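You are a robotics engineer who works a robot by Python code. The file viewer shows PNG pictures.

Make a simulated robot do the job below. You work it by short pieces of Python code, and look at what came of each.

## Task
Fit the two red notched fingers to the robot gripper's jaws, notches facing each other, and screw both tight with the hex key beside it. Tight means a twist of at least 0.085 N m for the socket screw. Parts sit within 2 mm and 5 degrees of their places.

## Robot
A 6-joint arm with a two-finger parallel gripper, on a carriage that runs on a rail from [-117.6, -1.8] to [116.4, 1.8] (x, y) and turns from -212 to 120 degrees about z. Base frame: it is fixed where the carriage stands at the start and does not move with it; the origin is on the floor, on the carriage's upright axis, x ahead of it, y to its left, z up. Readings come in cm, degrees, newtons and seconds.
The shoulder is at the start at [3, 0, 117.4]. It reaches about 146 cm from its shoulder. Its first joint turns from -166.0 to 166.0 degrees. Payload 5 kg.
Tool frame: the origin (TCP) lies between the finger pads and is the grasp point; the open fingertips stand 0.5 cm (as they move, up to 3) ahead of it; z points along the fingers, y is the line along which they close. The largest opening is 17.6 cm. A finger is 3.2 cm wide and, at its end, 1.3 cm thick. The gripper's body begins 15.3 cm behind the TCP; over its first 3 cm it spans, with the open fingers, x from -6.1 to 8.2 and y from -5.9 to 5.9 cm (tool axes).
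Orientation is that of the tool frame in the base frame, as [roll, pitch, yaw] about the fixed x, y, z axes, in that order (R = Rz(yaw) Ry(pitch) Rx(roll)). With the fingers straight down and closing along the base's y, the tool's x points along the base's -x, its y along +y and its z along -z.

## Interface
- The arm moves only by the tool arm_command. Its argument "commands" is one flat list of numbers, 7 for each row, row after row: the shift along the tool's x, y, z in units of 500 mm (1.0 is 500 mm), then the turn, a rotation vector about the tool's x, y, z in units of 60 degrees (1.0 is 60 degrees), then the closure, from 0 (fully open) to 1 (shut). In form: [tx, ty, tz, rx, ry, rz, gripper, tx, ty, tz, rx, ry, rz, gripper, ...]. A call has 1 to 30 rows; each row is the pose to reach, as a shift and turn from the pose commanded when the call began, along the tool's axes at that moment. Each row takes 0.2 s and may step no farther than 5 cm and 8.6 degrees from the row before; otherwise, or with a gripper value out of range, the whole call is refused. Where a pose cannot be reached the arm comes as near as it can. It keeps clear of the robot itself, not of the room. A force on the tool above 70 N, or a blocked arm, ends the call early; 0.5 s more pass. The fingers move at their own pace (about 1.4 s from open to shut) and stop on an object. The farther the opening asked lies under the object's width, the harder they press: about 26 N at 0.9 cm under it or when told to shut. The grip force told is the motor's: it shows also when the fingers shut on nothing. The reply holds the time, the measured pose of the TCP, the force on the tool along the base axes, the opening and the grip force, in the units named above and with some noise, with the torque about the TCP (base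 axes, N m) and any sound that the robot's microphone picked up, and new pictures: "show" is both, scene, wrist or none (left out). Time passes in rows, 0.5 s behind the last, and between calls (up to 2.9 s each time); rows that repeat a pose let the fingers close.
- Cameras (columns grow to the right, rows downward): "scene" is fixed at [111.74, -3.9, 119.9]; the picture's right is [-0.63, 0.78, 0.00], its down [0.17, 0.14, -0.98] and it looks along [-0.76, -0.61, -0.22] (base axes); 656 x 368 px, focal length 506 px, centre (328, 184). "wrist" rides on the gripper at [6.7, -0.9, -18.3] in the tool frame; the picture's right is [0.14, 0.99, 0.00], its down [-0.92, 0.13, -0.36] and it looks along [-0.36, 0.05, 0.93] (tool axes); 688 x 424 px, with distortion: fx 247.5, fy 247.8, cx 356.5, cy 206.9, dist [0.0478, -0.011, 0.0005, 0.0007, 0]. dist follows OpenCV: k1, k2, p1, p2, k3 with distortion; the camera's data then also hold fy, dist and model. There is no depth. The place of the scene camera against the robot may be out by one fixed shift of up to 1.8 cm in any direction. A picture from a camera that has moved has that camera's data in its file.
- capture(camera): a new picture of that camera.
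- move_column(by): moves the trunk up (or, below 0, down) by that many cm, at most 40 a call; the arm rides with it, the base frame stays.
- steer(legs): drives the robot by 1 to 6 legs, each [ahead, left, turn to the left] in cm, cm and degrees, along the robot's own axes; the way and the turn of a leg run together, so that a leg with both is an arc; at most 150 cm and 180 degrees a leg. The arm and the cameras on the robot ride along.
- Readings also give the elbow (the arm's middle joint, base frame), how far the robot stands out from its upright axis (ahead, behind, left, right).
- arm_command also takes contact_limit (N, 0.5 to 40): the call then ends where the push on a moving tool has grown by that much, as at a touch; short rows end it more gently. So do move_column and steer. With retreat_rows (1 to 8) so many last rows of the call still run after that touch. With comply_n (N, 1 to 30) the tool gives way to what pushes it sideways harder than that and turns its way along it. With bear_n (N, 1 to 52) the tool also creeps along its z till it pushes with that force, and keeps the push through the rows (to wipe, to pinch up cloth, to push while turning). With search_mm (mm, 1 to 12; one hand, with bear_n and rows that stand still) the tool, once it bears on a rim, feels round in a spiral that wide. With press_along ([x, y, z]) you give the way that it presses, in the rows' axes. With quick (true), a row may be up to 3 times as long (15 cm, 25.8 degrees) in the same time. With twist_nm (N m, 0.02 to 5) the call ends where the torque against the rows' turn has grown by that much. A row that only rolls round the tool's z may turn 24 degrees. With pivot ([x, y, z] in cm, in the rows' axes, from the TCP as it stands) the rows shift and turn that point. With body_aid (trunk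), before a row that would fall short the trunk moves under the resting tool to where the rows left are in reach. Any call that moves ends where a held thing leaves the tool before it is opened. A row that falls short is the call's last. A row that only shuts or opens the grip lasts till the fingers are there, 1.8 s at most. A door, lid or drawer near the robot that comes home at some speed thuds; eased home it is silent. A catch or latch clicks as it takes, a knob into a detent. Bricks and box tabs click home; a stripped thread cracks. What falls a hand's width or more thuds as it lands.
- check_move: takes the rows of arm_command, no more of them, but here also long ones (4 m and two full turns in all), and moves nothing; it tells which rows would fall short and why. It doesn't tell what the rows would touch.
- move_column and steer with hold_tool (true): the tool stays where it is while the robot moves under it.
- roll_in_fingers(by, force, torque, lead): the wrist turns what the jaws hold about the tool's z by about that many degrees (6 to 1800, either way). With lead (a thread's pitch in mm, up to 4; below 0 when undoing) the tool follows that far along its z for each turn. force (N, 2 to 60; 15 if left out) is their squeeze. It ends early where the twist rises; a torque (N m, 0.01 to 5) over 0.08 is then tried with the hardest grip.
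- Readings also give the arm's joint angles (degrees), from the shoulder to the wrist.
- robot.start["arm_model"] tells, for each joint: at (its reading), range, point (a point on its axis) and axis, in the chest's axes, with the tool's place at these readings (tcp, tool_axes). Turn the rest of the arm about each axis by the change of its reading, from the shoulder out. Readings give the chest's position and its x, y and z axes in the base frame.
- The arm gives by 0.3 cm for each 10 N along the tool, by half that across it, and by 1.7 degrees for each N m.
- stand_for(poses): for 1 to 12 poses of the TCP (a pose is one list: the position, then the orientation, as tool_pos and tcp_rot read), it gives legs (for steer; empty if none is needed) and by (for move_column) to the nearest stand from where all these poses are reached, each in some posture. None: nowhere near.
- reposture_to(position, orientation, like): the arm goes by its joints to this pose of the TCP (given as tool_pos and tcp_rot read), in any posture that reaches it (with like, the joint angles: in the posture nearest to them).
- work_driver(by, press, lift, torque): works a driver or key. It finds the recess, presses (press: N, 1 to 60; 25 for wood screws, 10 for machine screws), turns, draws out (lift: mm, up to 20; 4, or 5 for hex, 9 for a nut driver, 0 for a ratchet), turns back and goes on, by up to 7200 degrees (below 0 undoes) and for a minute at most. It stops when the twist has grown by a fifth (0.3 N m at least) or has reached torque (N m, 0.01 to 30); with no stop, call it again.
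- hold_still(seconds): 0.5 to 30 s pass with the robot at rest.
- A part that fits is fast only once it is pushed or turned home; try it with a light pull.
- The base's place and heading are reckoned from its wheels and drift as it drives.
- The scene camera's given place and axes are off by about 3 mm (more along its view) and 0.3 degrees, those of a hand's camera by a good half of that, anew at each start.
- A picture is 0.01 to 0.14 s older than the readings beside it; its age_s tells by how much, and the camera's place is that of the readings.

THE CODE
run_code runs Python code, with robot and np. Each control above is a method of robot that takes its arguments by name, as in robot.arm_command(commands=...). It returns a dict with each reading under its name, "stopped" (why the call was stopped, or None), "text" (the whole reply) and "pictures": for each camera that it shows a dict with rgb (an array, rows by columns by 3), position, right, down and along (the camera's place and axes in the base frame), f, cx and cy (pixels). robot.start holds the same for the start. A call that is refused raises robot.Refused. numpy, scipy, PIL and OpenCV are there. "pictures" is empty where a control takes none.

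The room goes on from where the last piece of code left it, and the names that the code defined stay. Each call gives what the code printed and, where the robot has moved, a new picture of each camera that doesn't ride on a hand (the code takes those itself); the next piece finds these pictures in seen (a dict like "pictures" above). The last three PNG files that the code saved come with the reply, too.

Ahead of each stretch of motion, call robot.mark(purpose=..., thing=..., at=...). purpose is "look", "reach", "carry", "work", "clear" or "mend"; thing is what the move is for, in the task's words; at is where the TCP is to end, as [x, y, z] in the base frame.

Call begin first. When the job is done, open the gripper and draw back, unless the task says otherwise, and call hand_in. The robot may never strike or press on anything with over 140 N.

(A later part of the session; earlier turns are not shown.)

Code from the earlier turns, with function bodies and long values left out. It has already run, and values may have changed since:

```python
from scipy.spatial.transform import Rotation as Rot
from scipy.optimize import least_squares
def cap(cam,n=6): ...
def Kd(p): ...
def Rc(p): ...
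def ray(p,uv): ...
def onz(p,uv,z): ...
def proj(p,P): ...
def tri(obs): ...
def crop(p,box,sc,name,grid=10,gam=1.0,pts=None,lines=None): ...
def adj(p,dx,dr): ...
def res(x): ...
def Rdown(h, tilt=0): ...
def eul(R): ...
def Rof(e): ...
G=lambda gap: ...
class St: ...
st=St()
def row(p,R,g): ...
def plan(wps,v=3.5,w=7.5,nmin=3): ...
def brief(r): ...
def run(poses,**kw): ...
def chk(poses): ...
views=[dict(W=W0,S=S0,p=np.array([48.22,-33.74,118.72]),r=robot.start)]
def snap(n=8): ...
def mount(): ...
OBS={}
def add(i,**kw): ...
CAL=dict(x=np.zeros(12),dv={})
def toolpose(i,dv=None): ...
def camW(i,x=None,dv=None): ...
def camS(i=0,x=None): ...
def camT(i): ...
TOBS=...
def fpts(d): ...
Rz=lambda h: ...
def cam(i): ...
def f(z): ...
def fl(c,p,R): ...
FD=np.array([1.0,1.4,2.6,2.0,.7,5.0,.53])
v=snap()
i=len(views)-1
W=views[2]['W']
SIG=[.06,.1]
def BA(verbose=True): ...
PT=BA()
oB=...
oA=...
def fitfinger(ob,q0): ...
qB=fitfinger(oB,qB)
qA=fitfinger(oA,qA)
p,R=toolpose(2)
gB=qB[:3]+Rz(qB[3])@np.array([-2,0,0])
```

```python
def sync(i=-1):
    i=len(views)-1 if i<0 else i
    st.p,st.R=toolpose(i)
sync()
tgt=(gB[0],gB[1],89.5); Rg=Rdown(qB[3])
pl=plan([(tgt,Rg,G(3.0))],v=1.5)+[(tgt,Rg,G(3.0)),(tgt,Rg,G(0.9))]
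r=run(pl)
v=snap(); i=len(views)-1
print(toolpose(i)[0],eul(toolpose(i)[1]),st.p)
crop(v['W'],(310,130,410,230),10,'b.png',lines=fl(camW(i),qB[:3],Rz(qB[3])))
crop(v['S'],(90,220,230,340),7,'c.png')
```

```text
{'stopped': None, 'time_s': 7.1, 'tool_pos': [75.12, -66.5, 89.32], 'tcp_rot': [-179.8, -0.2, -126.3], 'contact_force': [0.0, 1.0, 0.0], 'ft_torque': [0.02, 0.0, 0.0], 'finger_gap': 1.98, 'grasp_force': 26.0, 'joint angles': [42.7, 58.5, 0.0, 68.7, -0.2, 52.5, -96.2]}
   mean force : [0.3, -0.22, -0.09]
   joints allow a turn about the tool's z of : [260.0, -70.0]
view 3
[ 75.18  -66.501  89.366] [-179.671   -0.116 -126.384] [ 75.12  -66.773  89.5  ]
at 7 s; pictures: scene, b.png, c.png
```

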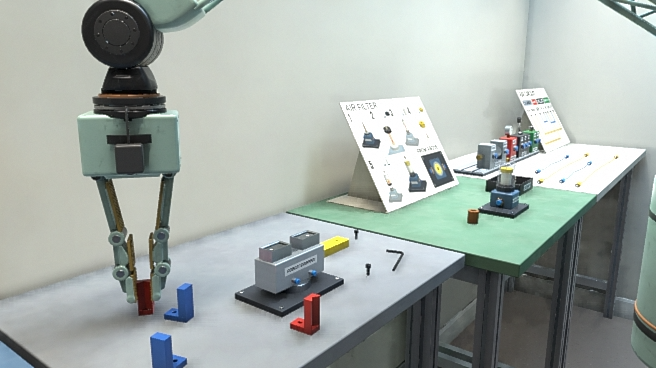

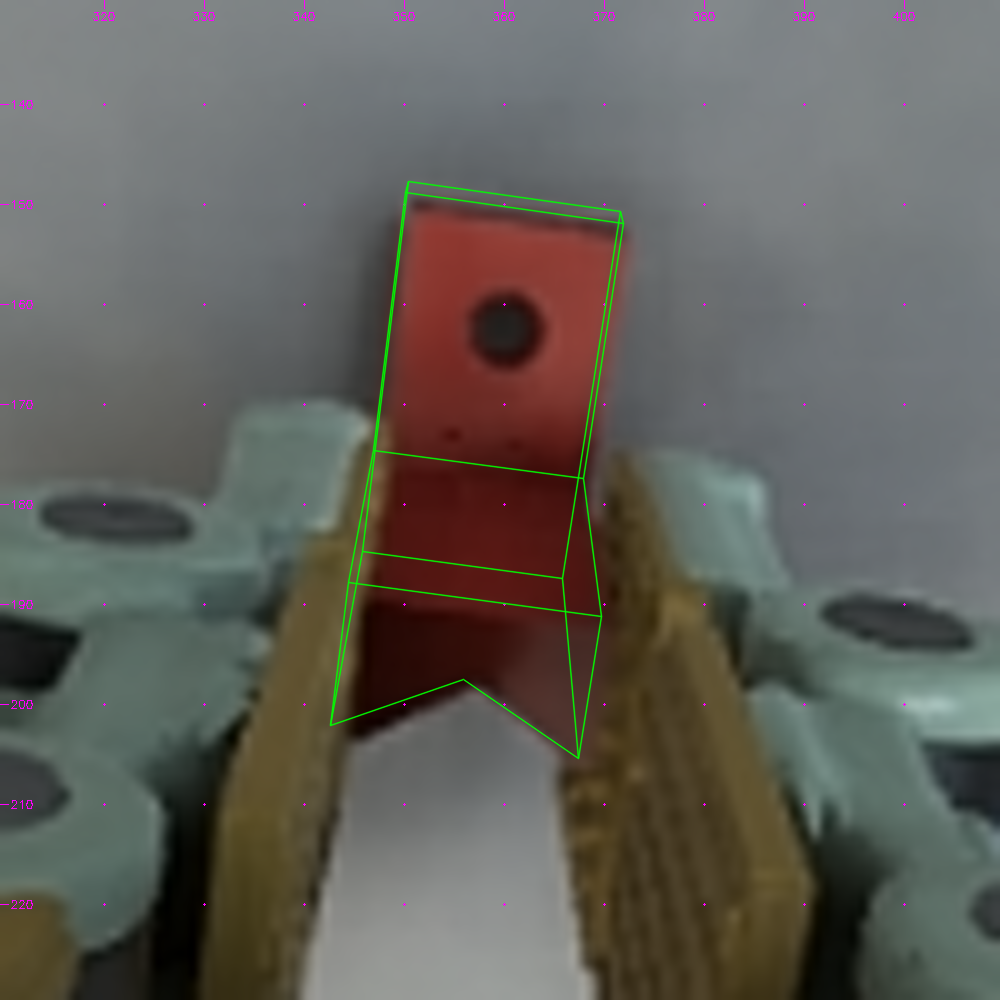

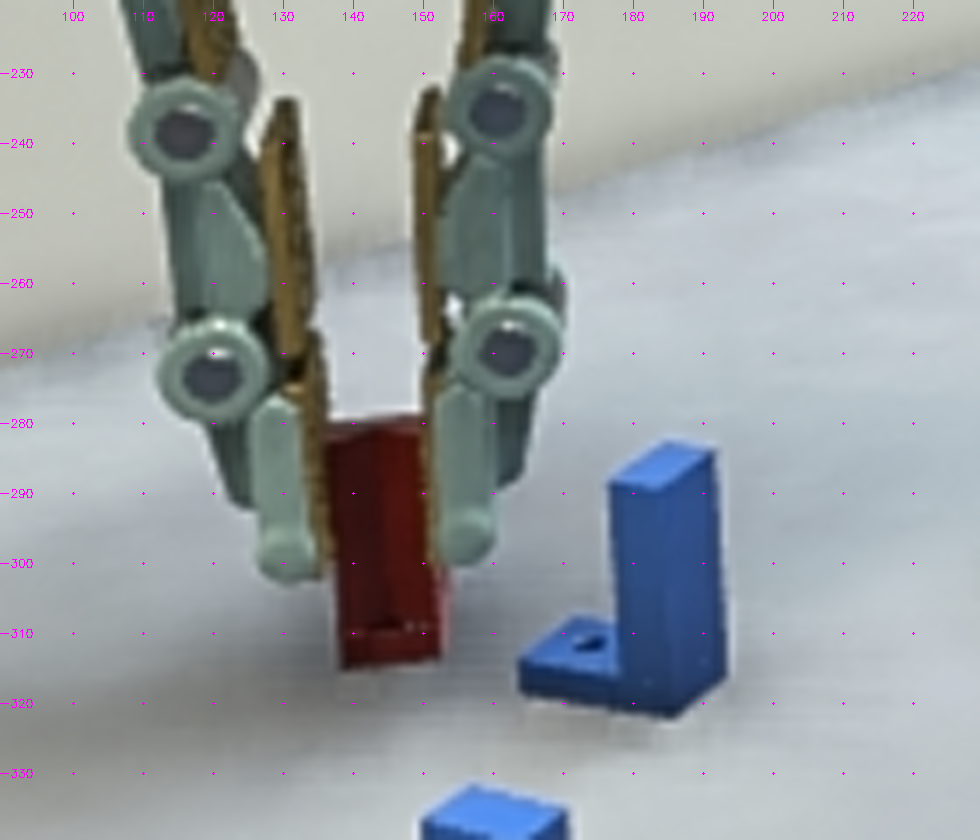

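```python
AM=robot.start['arm_model']; J=[0,1,3,4,5,6]
def fk(q):
    p=np.array(AM['tcp'],float); R=np.array(AM['tool_axes'],float).T
    for j,qq in reversed(list(zip(J,q))):
        a=np.array(AM['axis'][j]); a=a/np.linalg.norm(a); c=np.array(AM['point'][j])
        M=Rot.from_rotvec(a*np.radians(qq-AM['at'][j])).as_matrix(); p=c+M@(p-c); R=M@R
    return p+np.array([-.01,-.02,117.45]),R
def ik(p,R,q0=None):
    q0=np.array(st.last['joint angles'])[J] if q0 is None else q0
    def f(q):
        a,b=fk(q); return np.r_[a-p,Rot.from_matrix(b@R.T).as_rotvec()*30]
    return least_squares(f,q0).x
p2,R2=toolpose(2)
c1=(np.array([64,-54,99.5]),Rdown(205)); c2=(views[2]['p'],Rdown(233.7))
c3=(c2[0]+c2[1]@R2.T@(np.array(tgt)-p2), c2[1]@R2.T@Rg)
for i,c in [(0,(np.array([48.22,-33.74,118.72]),Rdown(180))),(1,c1),(2,c2),(3,c3)]:
    qr=np.array(views[i]['r']['joint angles'])[J]
    qc=ik(*c,qr); qa=ik(*toolpose(i,np.zeros(6)),qr); qt=ik(np.array(views[i]['r']['tool_pos']),Rof(views[i]['r']['tcp_rot']),qr)
    print(i,'cmd',qc,'\n  read-cmd',qr-qc,'\n  cam-cmd',qa-qc,'\n  tcp-cmd',qt-qc)
print(c3[0],eul(c3[1]))
```

```text
0 cmd [ 36.701  12.354 119.325   0.002  48.32  -36.706] 
  read-cmd [-0.001  0.046 -0.025 -0.002 -0.02   0.006] 
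  cam-cmd [-0.025 -0.036  0.029 -0.013 -0.027 -0.016] 
  tcp-cmd [ 0.006 -0.057  0.145 -0.027 -0.228  0.012]
1 cmd [ 41.495  40.696  95.703   0.001  43.599 -66.5  ] 
  read-cmd [ 0.005  0.104 -0.203 -0.001  0.401  0.3  ] 
  cam-cmd [ 0.037  0.122 -0.078  0.105  0.172  0.237] 
  tcp-cmd [-0.006  0.121 -0.164  0.043  0.357  0.275]
2 cmd [ 42.774  56.725  67.479   0.003  55.794 -96.48 ] 
  read-cmd [ 0.126  0.375 -0.879 -0.003  0.806 -0.42 ] 
  cam-cmd [ 0.089  0.346 -1.009 -0.03   0.943 -0.399] 
  tcp-cmd [ 0.088  0.412 -1.139 -0.043  1.026 -0.365]
3 cmd [ 42.658  58.5    68.729  -0.073  52.503 -96.04 ] 
  read-cmd [ 0.042 -0.    -0.029 -0.127 -0.003 -0.16 ] 
  cam-cmd [-0.05   0.031 -0.067 -0.025 -0.037 -0.129] 
  tcp-cmd [-0.06   0.076 -0.113 -0.147  0.082 -0.13 ]
[ 75.075 -66.505  89.371] [-179.742   -0.088 -126.578]
at 7 s; pictures: none, as the robot has not moved
```

```python
st.p,st.R=c3
q=fitfinger([(3,'hole',(360.2,162.6)),(3,'notch',(357,199)),(3,'ftl',(350.7,150.3)),(3,'ftr',(372.7,153.5)),('S','bfl',(138.3,315.5)),('S','bfr',(152.7,313.8))],qB)
p,R=toolpose(3); q[:2]=onz(camW(3),(360.2,162.6),84.7)[:2]; q[2]=84.0
hp=R.T@(q[:3]-p); hR=R.T@Rz(q[3]); print(hp,eul(hR))
JH=0.85; JL=np.array([52.09,-55.745,92.19]); JR=np.array([60.46,-55.62,92.19])
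Rt=Rdown(180+JH); pt=JL-Rt@hp; print(pt)
robot.mark(purpose='carry',thing='red notched finger to the left jaw',at=pt.tolist())
g=st.g
pl=plan([(st.p+[0,0,5],st.R,g),(st.p+[-5,2,10],Rdown(222),g),(pt+[2.5,-1,2.6],Rdown(184),g),(pt+[0,0,1.3],Rt,g)])
pl+=[pl[-1]]*2
r=run(pl)
v=snap(); i=len(views)-1
p,R=toolpose(i);print(p,eul(R),st.p)
crop(v['W'],(0,0,688,424),2,'a.png',grid=50)
crop(v['W'],(310,120,410,230),9,'b.png',lines=fl(camW(i),p+R@hp,R@hR))
crop(v['S'],(250,170,350,270),10,'c.png',lines=fl(camS(i),p+R@hp,R@hR))
```

```text
fit [ 73.921 -68.255  84.123 234.075] 0.357177400795905
[2.128 0.001 5.37 ] [179.672  -0.119  -0.458]
[ 54.218 -55.715  97.56 ]
{'stopped': None, 'time_s': 10.0, 'tool_pos': [54.31, -55.83, 98.74], 'tcp_rot': [-180.0, 0.1, -179.2], 'contact_force': [0.2, -0.5, -0.8], 'ft_torque': [0.0, -0.02, -0.01], 'finger_gap': 1.98, 'grasp_force': 25.4, 'joint angles': [47.4, 37.5, 0.0, 104.2, 0.1, 38.3, -48.3]}
   mean force : [-0.89, -0.19, -0.58]
   joints allow a turn about the tool's z of : [220.0, -120.0]
view 4
[ 54.219 -55.841  98.909] [ 179.853    0.03  -179.177] [ 54.218 -55.715  98.86 ]
at 10 s; pictures: scene, a.png, b.png, c.png
```

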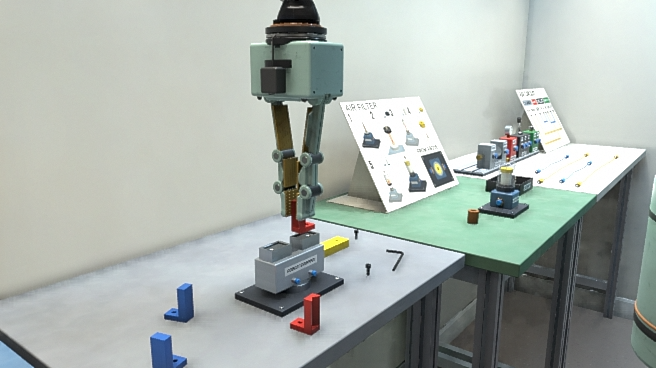

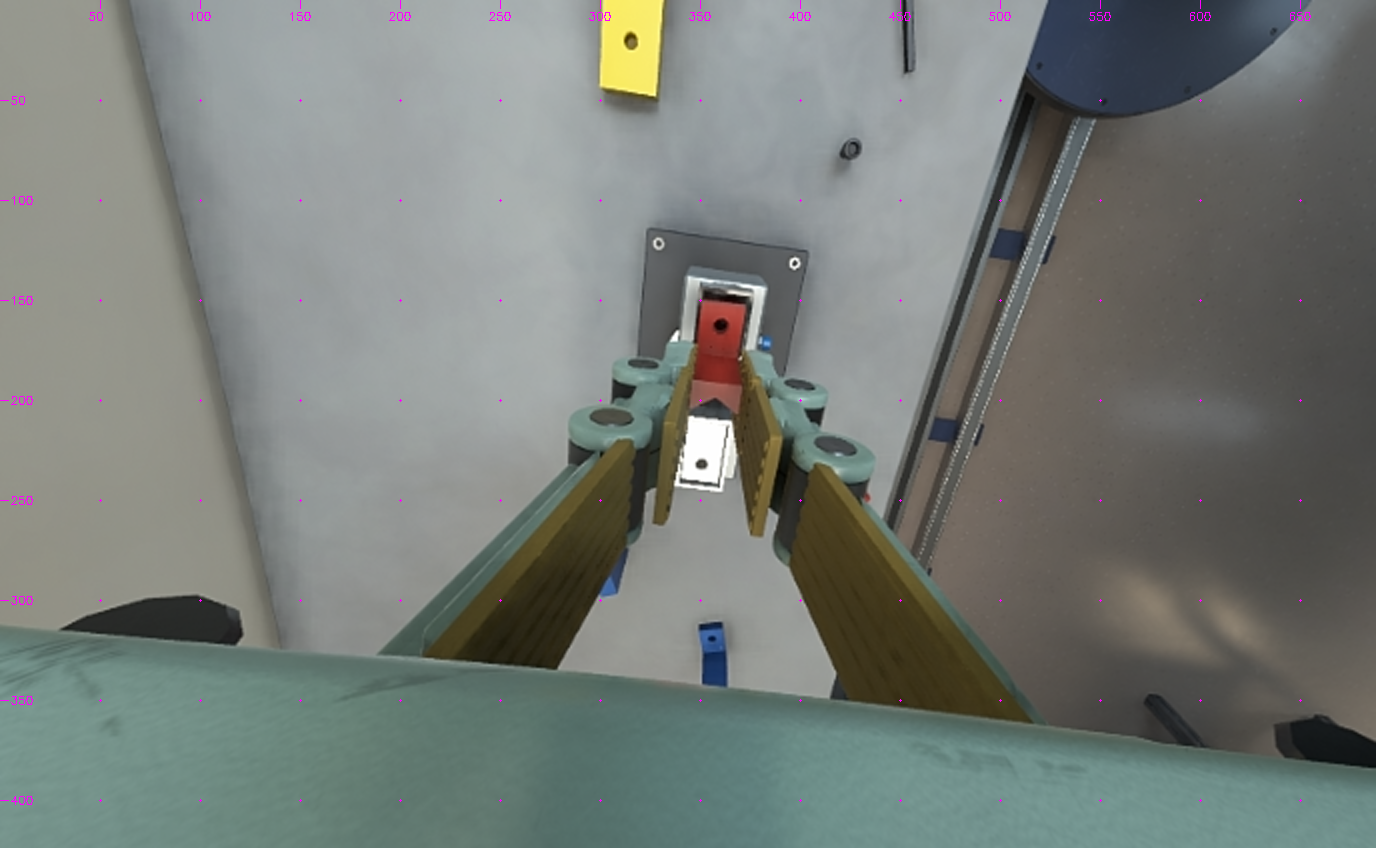

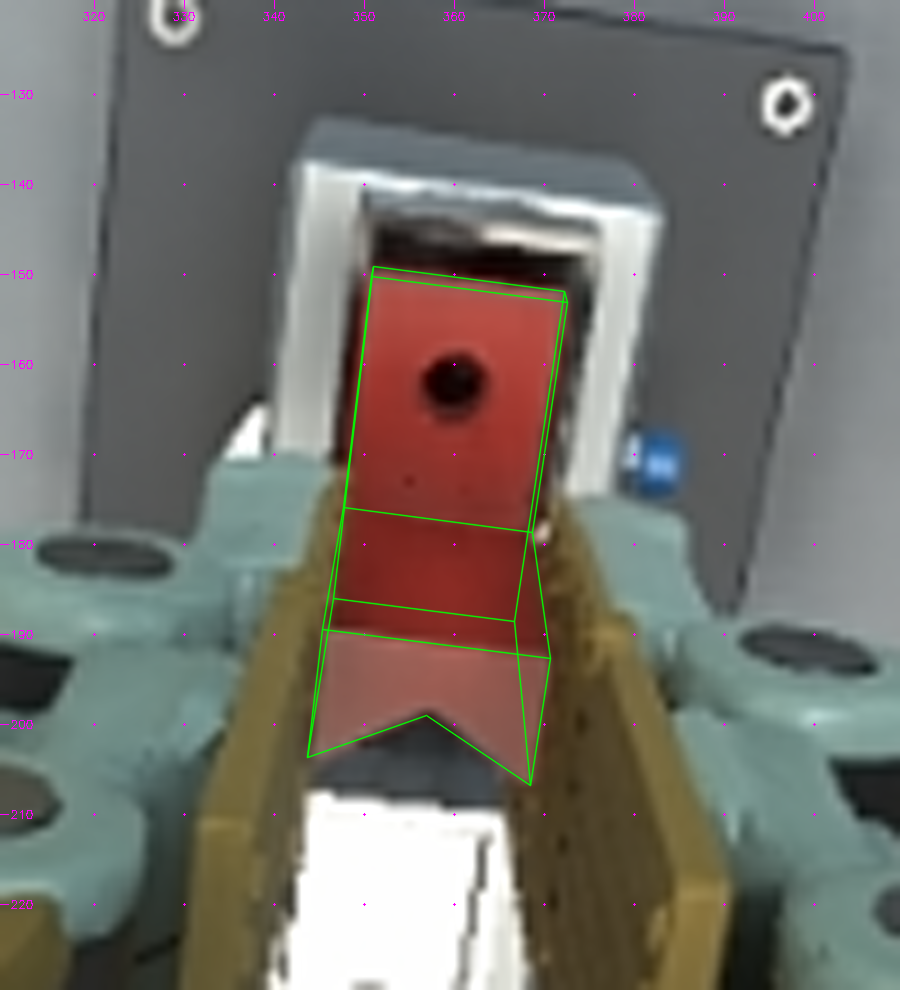

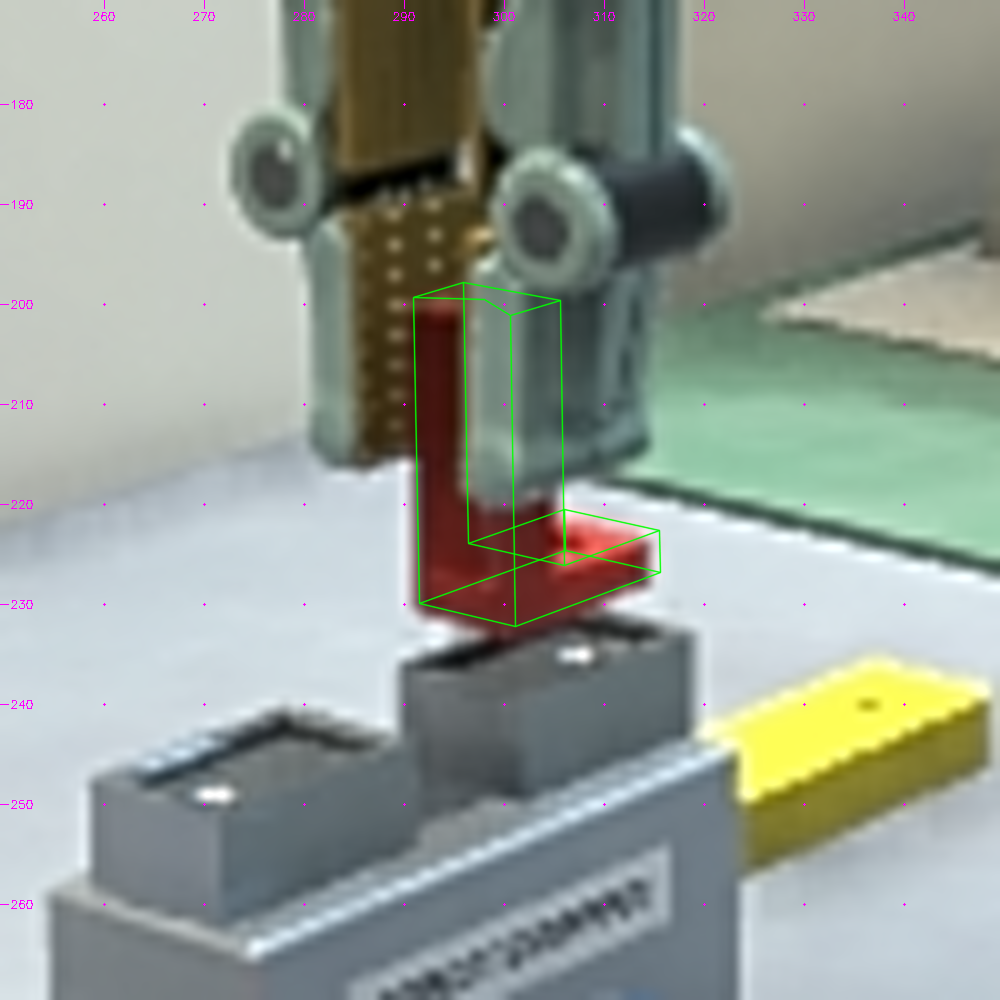

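```python
from scipy.ndimage import map_coordinates
def lum(p): return p['rgb']@np.array([.299,.587,.114])
def symc(i,P,rad,search=.25,img=None):
    # centre of a round feature lying flat at height P[2], by radial symmetry in the plane
    c=cam(i); L=lum(c) if img is None else img
    rr=np.linspace(.04,rad,10); th=np.linspace(0,2*np.pi,24,endpoint=False)
    D=np.stack([np.outer(rr,np.cos(th)),np.outer(rr,np.sin(th)),np.zeros((10,24))],-1).reshape(-1,3)
    def f(d):
        uv=proj(c,np.array(P)+[d[0],d[1],0]+D); a=map_coordinates(L,[uv[:,1],uv[:,0]],order=1,mode='nearest').reshape(10,24)
        return ((a-a.mean(1,keepdims=True))/(a.std()+1)).ravel()
    gs=np.linspace(-search,search,7); best=min(((a,b) for a in gs for b in gs),key=lambda d:(f(d)**2).sum())
    o=least_squares(f,np.array(best)+1e-3,diff_step=None,x_scale=.1)
    return tuple(proj(c,np.array(P)+[o.x[0],o.x[1],0])[0].round(2).tolist()),float((o.fun**2).mean())
def autoadd(i,names):
    for k,rad in names:
        uv,e=symc(i,PT[k],rad); print(k,uv,round(e,2),'pred',proj(cam(i),PT[k])[0].round(1))
        if e<.35: OBS[k][i]=uv
def locate(i):
    ks=[k for k in PT if i in OBS.get(k,{})]; r_=views[i]['r']; pr=np.array(r_['tool_pos']); Rr=Rof(r_['tcp_rot'])
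    def f(d):
        p,R=toolpose(i,d)
        e=(proj(camW(i,None,d),[PT[k] for k in ks])-np.array([OBS[k][i] for k in ks])).ravel()/.3 if ks else []
        return np.r_[e,d[:3]/.06,d[3:]/.1,(p-pr)/.06,Rot.from_matrix(R@Rr.T).as_rotvec(degrees=True)/.12]
    o=least_squares(f,np.zeros(6)); CAL['dv'][i]=o.x; print('locate',o.x,(o.fun[:2*len(ks)]*.3).round(1))
    return toolpose(i)
PS=[('plate_scr_3',.45),('plate_scr_far',.45),('plate_scr_4',.45),('plate_scr_near',.45)]
autoadd(1,PS+[('jawR_hole',.45)]); autoadd(0,[PS[0],PS[1],PS[3]])
autoadd(4,PS[:2]+[('jawR_hole',.45)])
p,R=locate(4); print('hole now',p+R@hp,'target',JL, eul(R))
W=views[4]['W']
crop(W,(290,0,470,90),7,'a.png')
def pocket(J,sg):
    return [J+Rz(JH)@np.array([sg*a,b,.37]) for a,b in [(1.13,1.13),(1.13,-1.13),(-2.73,-1.13),(-2.73,1.13)]]
def loop(c,P): 
    u=proj(c,P); return [(u[k],u[(k+1)%len(u)]) for k in range(len(u))]
crop(W,(320,130,400,255),8,'b.png',gam=.7,lines=loop(camW(4),pocket(JL,-1))+loop(camW(4),pocket(JR,1)))
```

```text
plate_scr_3 (381.82, 21.46) 0.04 pred [381.8  21.3]
plate_scr_far (442.65, 68.59) 0.05 pred [442.5  68.6]
plate_scr_4 (321.95, 133.19) 0.05 pred [322.3 133.1]
plate_scr_near (377.54, 167.83) 0.06 pred [377.7 167.8]
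jawR_hole (361.96, 140.39) 0.3 pred [362.  140.3]
plate_scr_3 (225.49, 132.06) 0.18 pred [225.7 132.2]
plate_scr_far (268.61, 138.0) 0.25 pred [268.7 138. ]
plate_scr_near (269.09, 200.0) 0.07 pred [269.4 199.9]
plate_scr_3 (328.9, 121.32) 0.05 pred [329.1 122.7]
plate_scr_far (396.93, 131.18) 0.05 pred [396.5 132.5]
jawR_hole (350.31, 231.64) 0.02 pred [350.4 232.6]
locate [ 0.123  0.026 -0.076 -0.052 -0.087 -0.004] [-0.2  0.1  0.1  0.1  0.1  0.2]
hole now [ 52.225 -55.834  93.458] target [ 52.09  -55.745  92.19 ] [ 179.906    0.116 -179.181]
at 10 s; pictures: a.png, b.png
```

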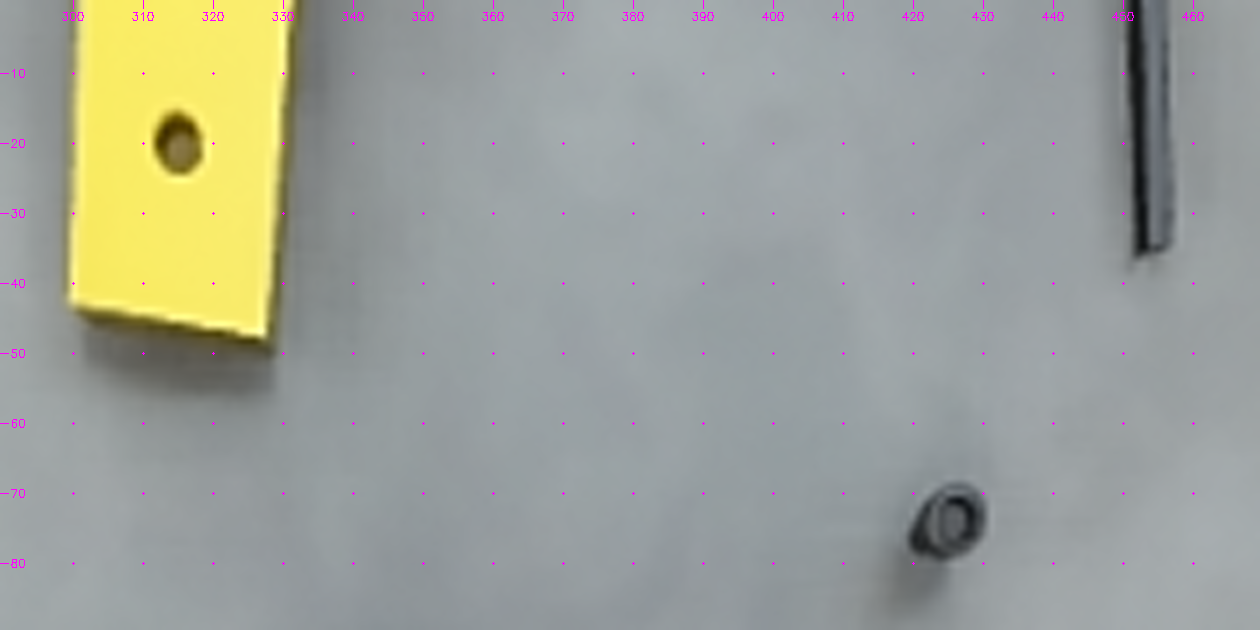

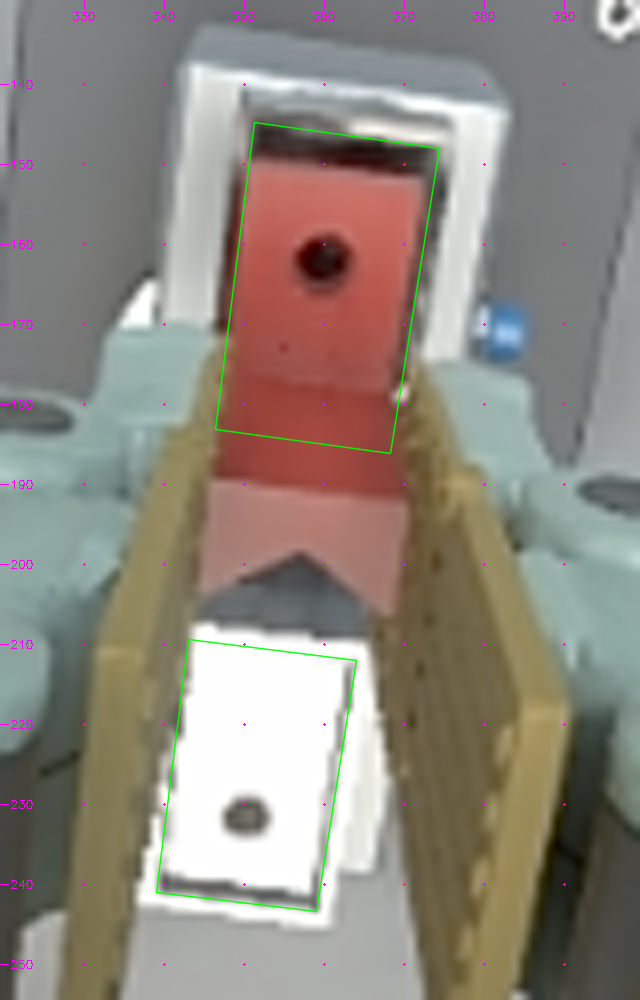

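```python
p0=st.p+[-.07,.05,0]
pl=[(p0+[0,0,-d],st.R,st.g) for d in (.3,.6,.8,1.0,1.15,1.3,1.42,1.52,1.52)]
r=run(pl,contact_limit=8)
v=snap(); i=len(views)-1
autoadd(i,PS[:2]+[('jawR_hole',.45)])
p,R=locate(i); print('hole now',p+R@hp,'target',JL, eul(R))
crop(v['W'],(320,130,400,255),8,'b.png',gam=.7,lines=loop(camW(i),pocket(JL,-1))+loop(camW(i),pocket(JR,1)))
crop(v['S'],(250,170,350,270),10,'c.png',lines=fl(camS(i),JL,Rz(180+JH)))
```

```text
time_s: 12.5
tool_pos: [54.21, -55.66, 97.57]
tcp_rot: [-179.9, 0.2, -179.1]
contact_force: [-0.1, -0.9, 0.8]
ft_torque: [-0.03, -0.01, 0.0]
finger_gap: 1.98
grasp_force: 25.6
joint angles: [47.4, 38.2, 0.0, 104.8, 0.1, 37.0, -48.4]
elbow: [32.58, -31.9, 165.76]
joints allow a turn about the tool's z of: [220.0, -120.0]
trunk travel left (down, up): [-14.1, 20.9]
robot x, y, heading: [0.11, -0.17, -0.0]
stands out: [139.6, 140.8, 33.9, 62.9]
chest position: [-0.01, -0.02, 117.45]
chest axes: [[1.0, 0.0, 0.0], [0.0, 1.0, 0.0], [0.0, 0.0, 1.0]]
stopped in row 9: the force on the tool changed by as much as was asked; the commanded pose now lies on the row's line, as far along as the tool got
{'stopped': "stopped in row 9: the force on the tool changed by as much as was asked; the commanded pose now lies on the row's line, as far along as the tool got", 'time_s': 12.5, 'tool_pos': [54.21, -55.66, 97.57], 'tcp_rot': [-179.9, 0.2, -179.1], 'contact_force': [-0.1, -0.9, 0.8], 'ft_torque': [-0.03, -0.01, 0.0], 'finger_gap': 1.98, 'grasp_force': 25.6, 'joint angles': [47.4, 38.2, 0.0, 104.8, 0.1, 37.0, -48.4]}
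   joints allow a turn about the tool's z of : [220.0, -120.0]
   stopped in row 9 : the force on the tool changed by as much as was asked; the commanded pose now lies on the row's line, as far along as the tool got
view 5
plate_scr_3 (326.65, 123.2) 0.12 pred [326.8 123.3]
plate_scr_far (397.1, 133.33) 0.03 pred [396.9 133.4]
jawR_hole (348.62, 237.93) 0.01 pred [348.8 238. ]
locate [ 0.015  0.018 -0.038 -0.071 -0.012  0.045] [-0.1 -0.   0.   0.1  0.1 -0.1]
hole now [ 52.074 -55.699  92.239] target [ 52.09  -55.745  92.19 ] [ 179.999    0.172 -179.167]
at 12 s; pictures: scene, b.png, c.png
```

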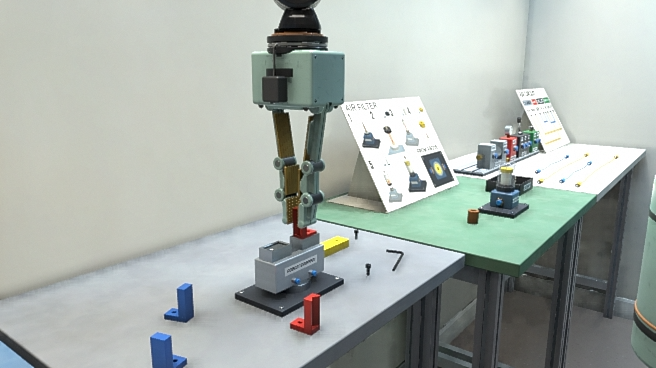

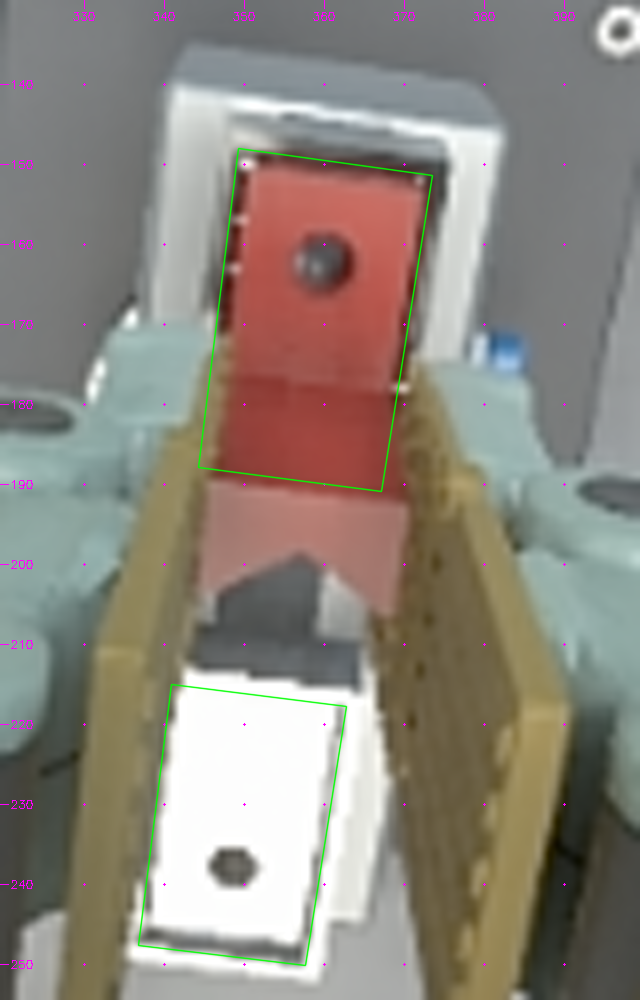

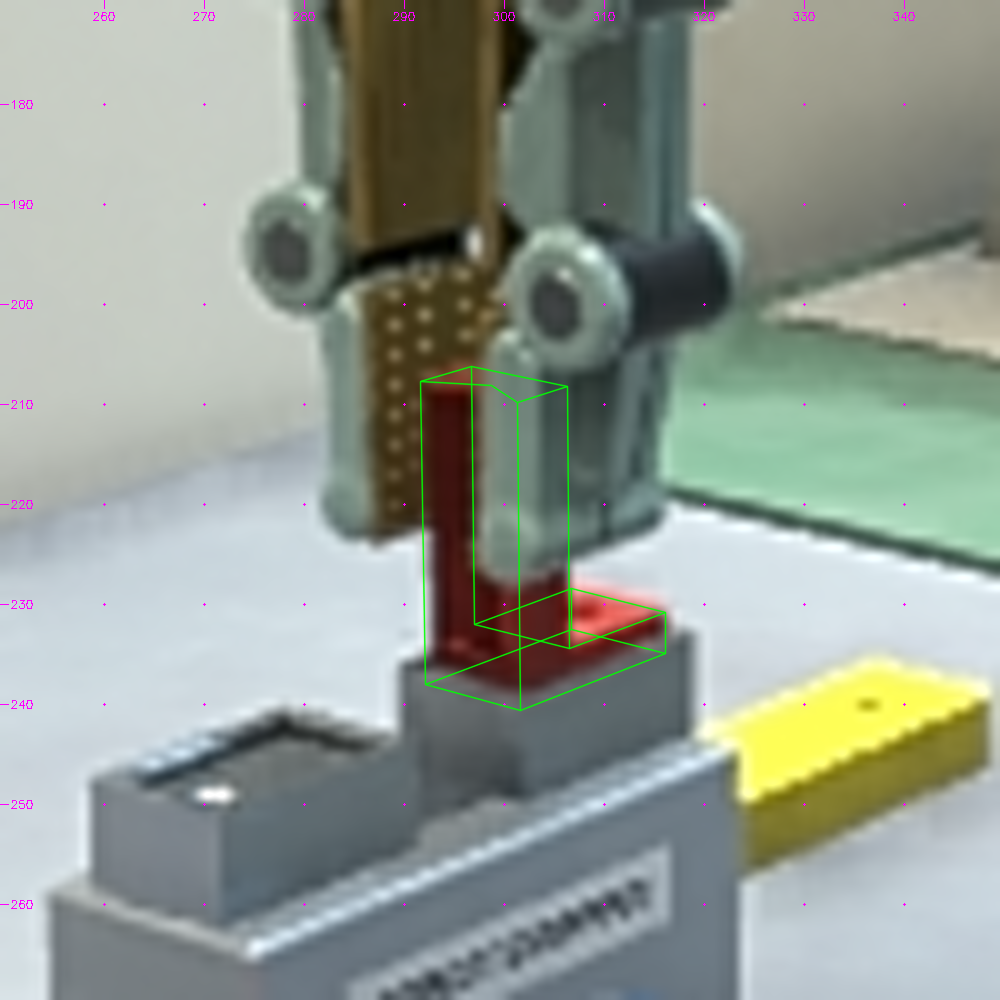

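```python
st.p=np.array([p0[0],p0[1],97.57])
gA=qA[:3]+Rz(qA[3])@np.array([-2,0,0]); RA=Rdown(qA[3]-180)
robot.mark(purpose='clear',thing='red notched finger on the left jaw',at=(st.p+[0,0,4]).tolist())
r=run([(st.p,st.R,G(3.6))])
robot.mark(purpose='reach',thing='second red notched finger',at=[gA[0],gA[1],89.5])
g=G(3.6)
pl=plan([(st.p+[0,0,4],st.R,g),((59.5,-49.5,101.5),Rdown(140),g),((gA[0]-.5,gA[1]-.5,96),Rdown(102),g),((gA[0],gA[1],93.2),RA,g)])
pl+=[pl[-1]]
r=run(pl)
v=snap(); i=len(views)-1
autoadd(i,[PS[1],PS[3],('jawR_hole',.45)])
p,R=locate(i); print(p,eul(R),st.p)
crop(v['W'],(0,0,688,424),2,'a.png',grid=50)
crop(v['W'],(310,140,410,240),9,'b.png',lines=fl(camW(i),qA[:3],Rz(qA[3])))
crop(v['S'],(250,190,380,340),7,'c.png')
```

```text
{'stopped': None, 'time_s': 13.2, 'tool_pos': [54.21, -55.66, 97.57], 'tcp_rot': [-179.9, 0.2, -179.1], 'contact_force': [-0.3, -0.3, -0.8], 'ft_torque': [0.02, 0.04, 0.0], 'finger_gap': 3.59, 'grasp_force': 0.0, 'joint angles': [47.4, 38.2, 0.0, 104.8, 0.1, 37.0, -48.4]}
   mean force : [-0.22, 0.17, 0.04]
   joints allow a turn about the tool's z of : [220.0, -120.0]
{'stopped': None, 'time_s': 16.7, 'tool_pos': [63.97, -44.69, 93.09], 'tcp_rot': [-179.8, -0.2, 94.4], 'contact_force': [-0.2, -0.1, 0.7], 'ft_torque': [-0.04, -0.05, 0.01], 'finger_gap': 3.59, 'grasp_force': 0.1, 'joint angles': [36.3, 41.2, 0.0, 105.5, 0.0, 33.4, 49.3]}
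   joints allow a turn about the tool's z of : [120.0, -220.0]
view 6
plate_scr_far (219.24, 206.2) 0.08 pred [222.2 208.5]
plate_scr_near (336.43, 227.32) 0.06 pred [338.3 229.2]
jawR_hole (297.64, 293.02) 0.03 pred [299.7 296.3]
locate [ 0.239 -0.201  0.026  0.    -0.066  0.075] [ 0.7  0.   0.1 -0.2 -0.3  1. ]
[ 63.94  -44.79   93.234] [-179.875   -0.022   94.47 ] [ 63.874 -44.842  93.2  ]
at 17 s; pictures: scene, a.png, b.png, c.png
```

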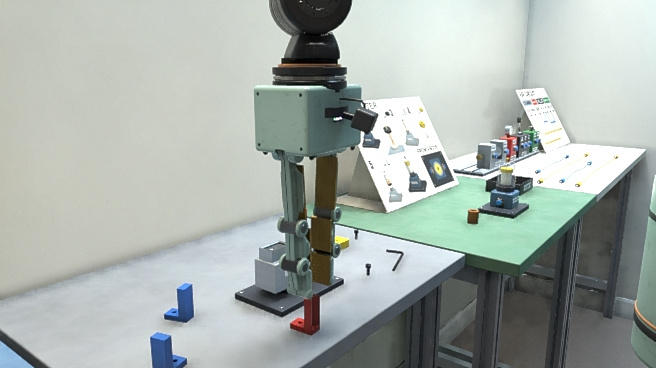

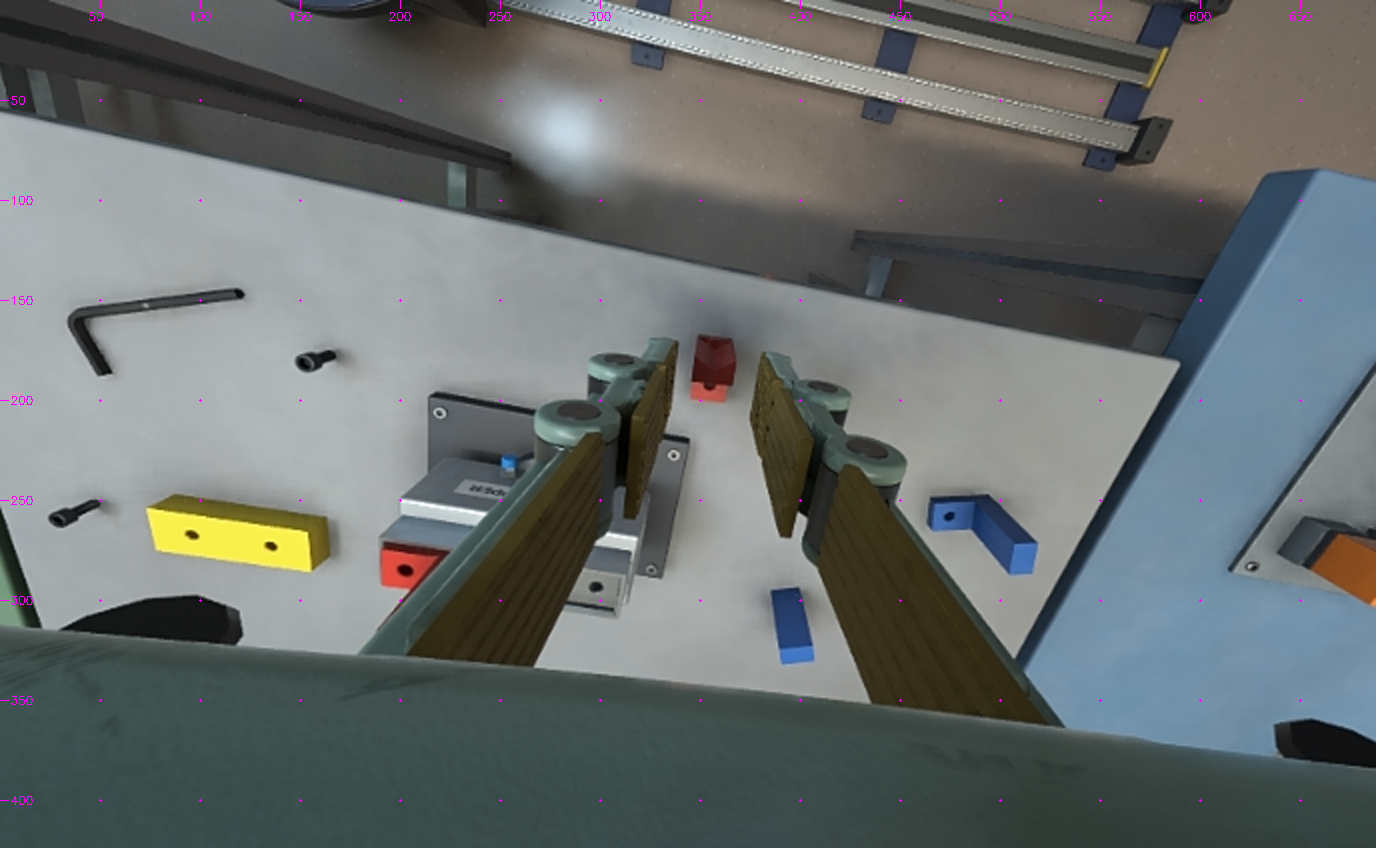

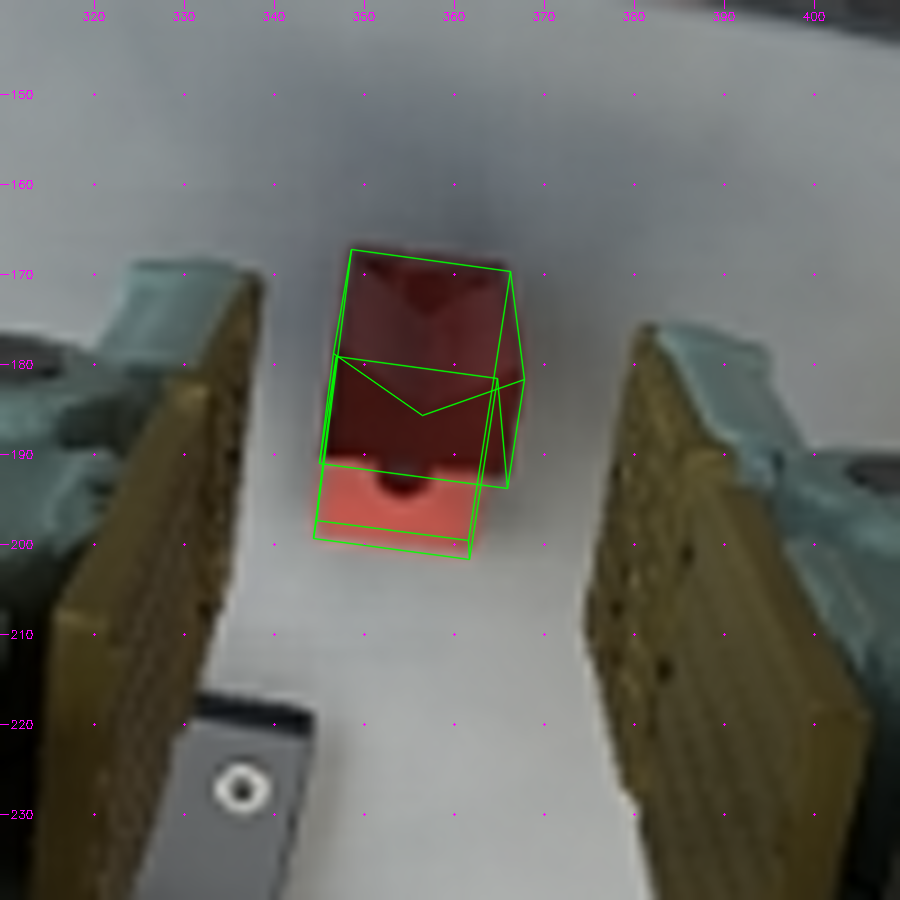

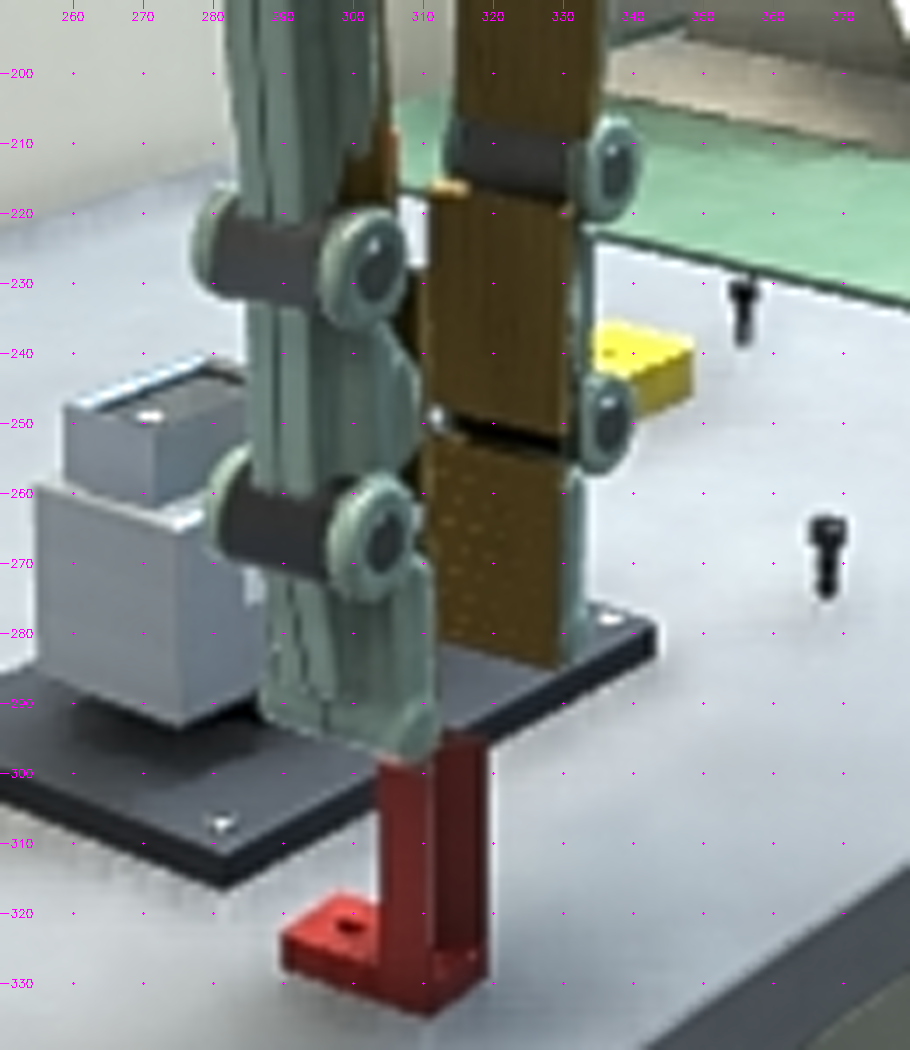

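```python
for v in views:
    R=Rof(v['r']['tcp_rot']); print(R.T@(v['W']['position']-v['r']['tool_pos']), Rot.from_matrix(R.T@Rc(v['W'])).as_rotvec(degrees=True), Rc(v['W']).T@(v['r']['tool_pos']-v['W']['position']))
W=views[6]['W']
crop(W,(15,130,185,200),8,'a.png')
crop(W,(15,235,225,305),6,'b.png')
crop(W,(270,240,530,340),5,'c.png')
```

```text
[  6.558  -0.792 -18.22 ] [-17.434 -15.024  81.038] [-0.157 -0.403 19.376]
[  6.666  -0.784 -18.093] [-17.42  -15.274  81.092] [-0.116 -0.305 19.295]
[  6.603  -0.735 -18.174] [-17.42  -15.165  81.035] [-0.184 -0.377 19.346]
[  6.605  -0.786 -18.194] [-17.373 -15.323  81.117] [-0.083 -0.396 19.368]
[  6.68   -0.846 -18.332] [-17.5   -14.985  81.076] [-0.14  -0.33  19.526]
[  6.64   -0.857 -18.242] [-17.53  -15.017  81.21 ] [-0.115 -0.344 19.428]
[  6.789  -1.051 -18.253] [-17.557 -15.286  81.051] [ 0.105 -0.25  19.501]
at 17 s; pictures: a.png, b.png, c.png
```

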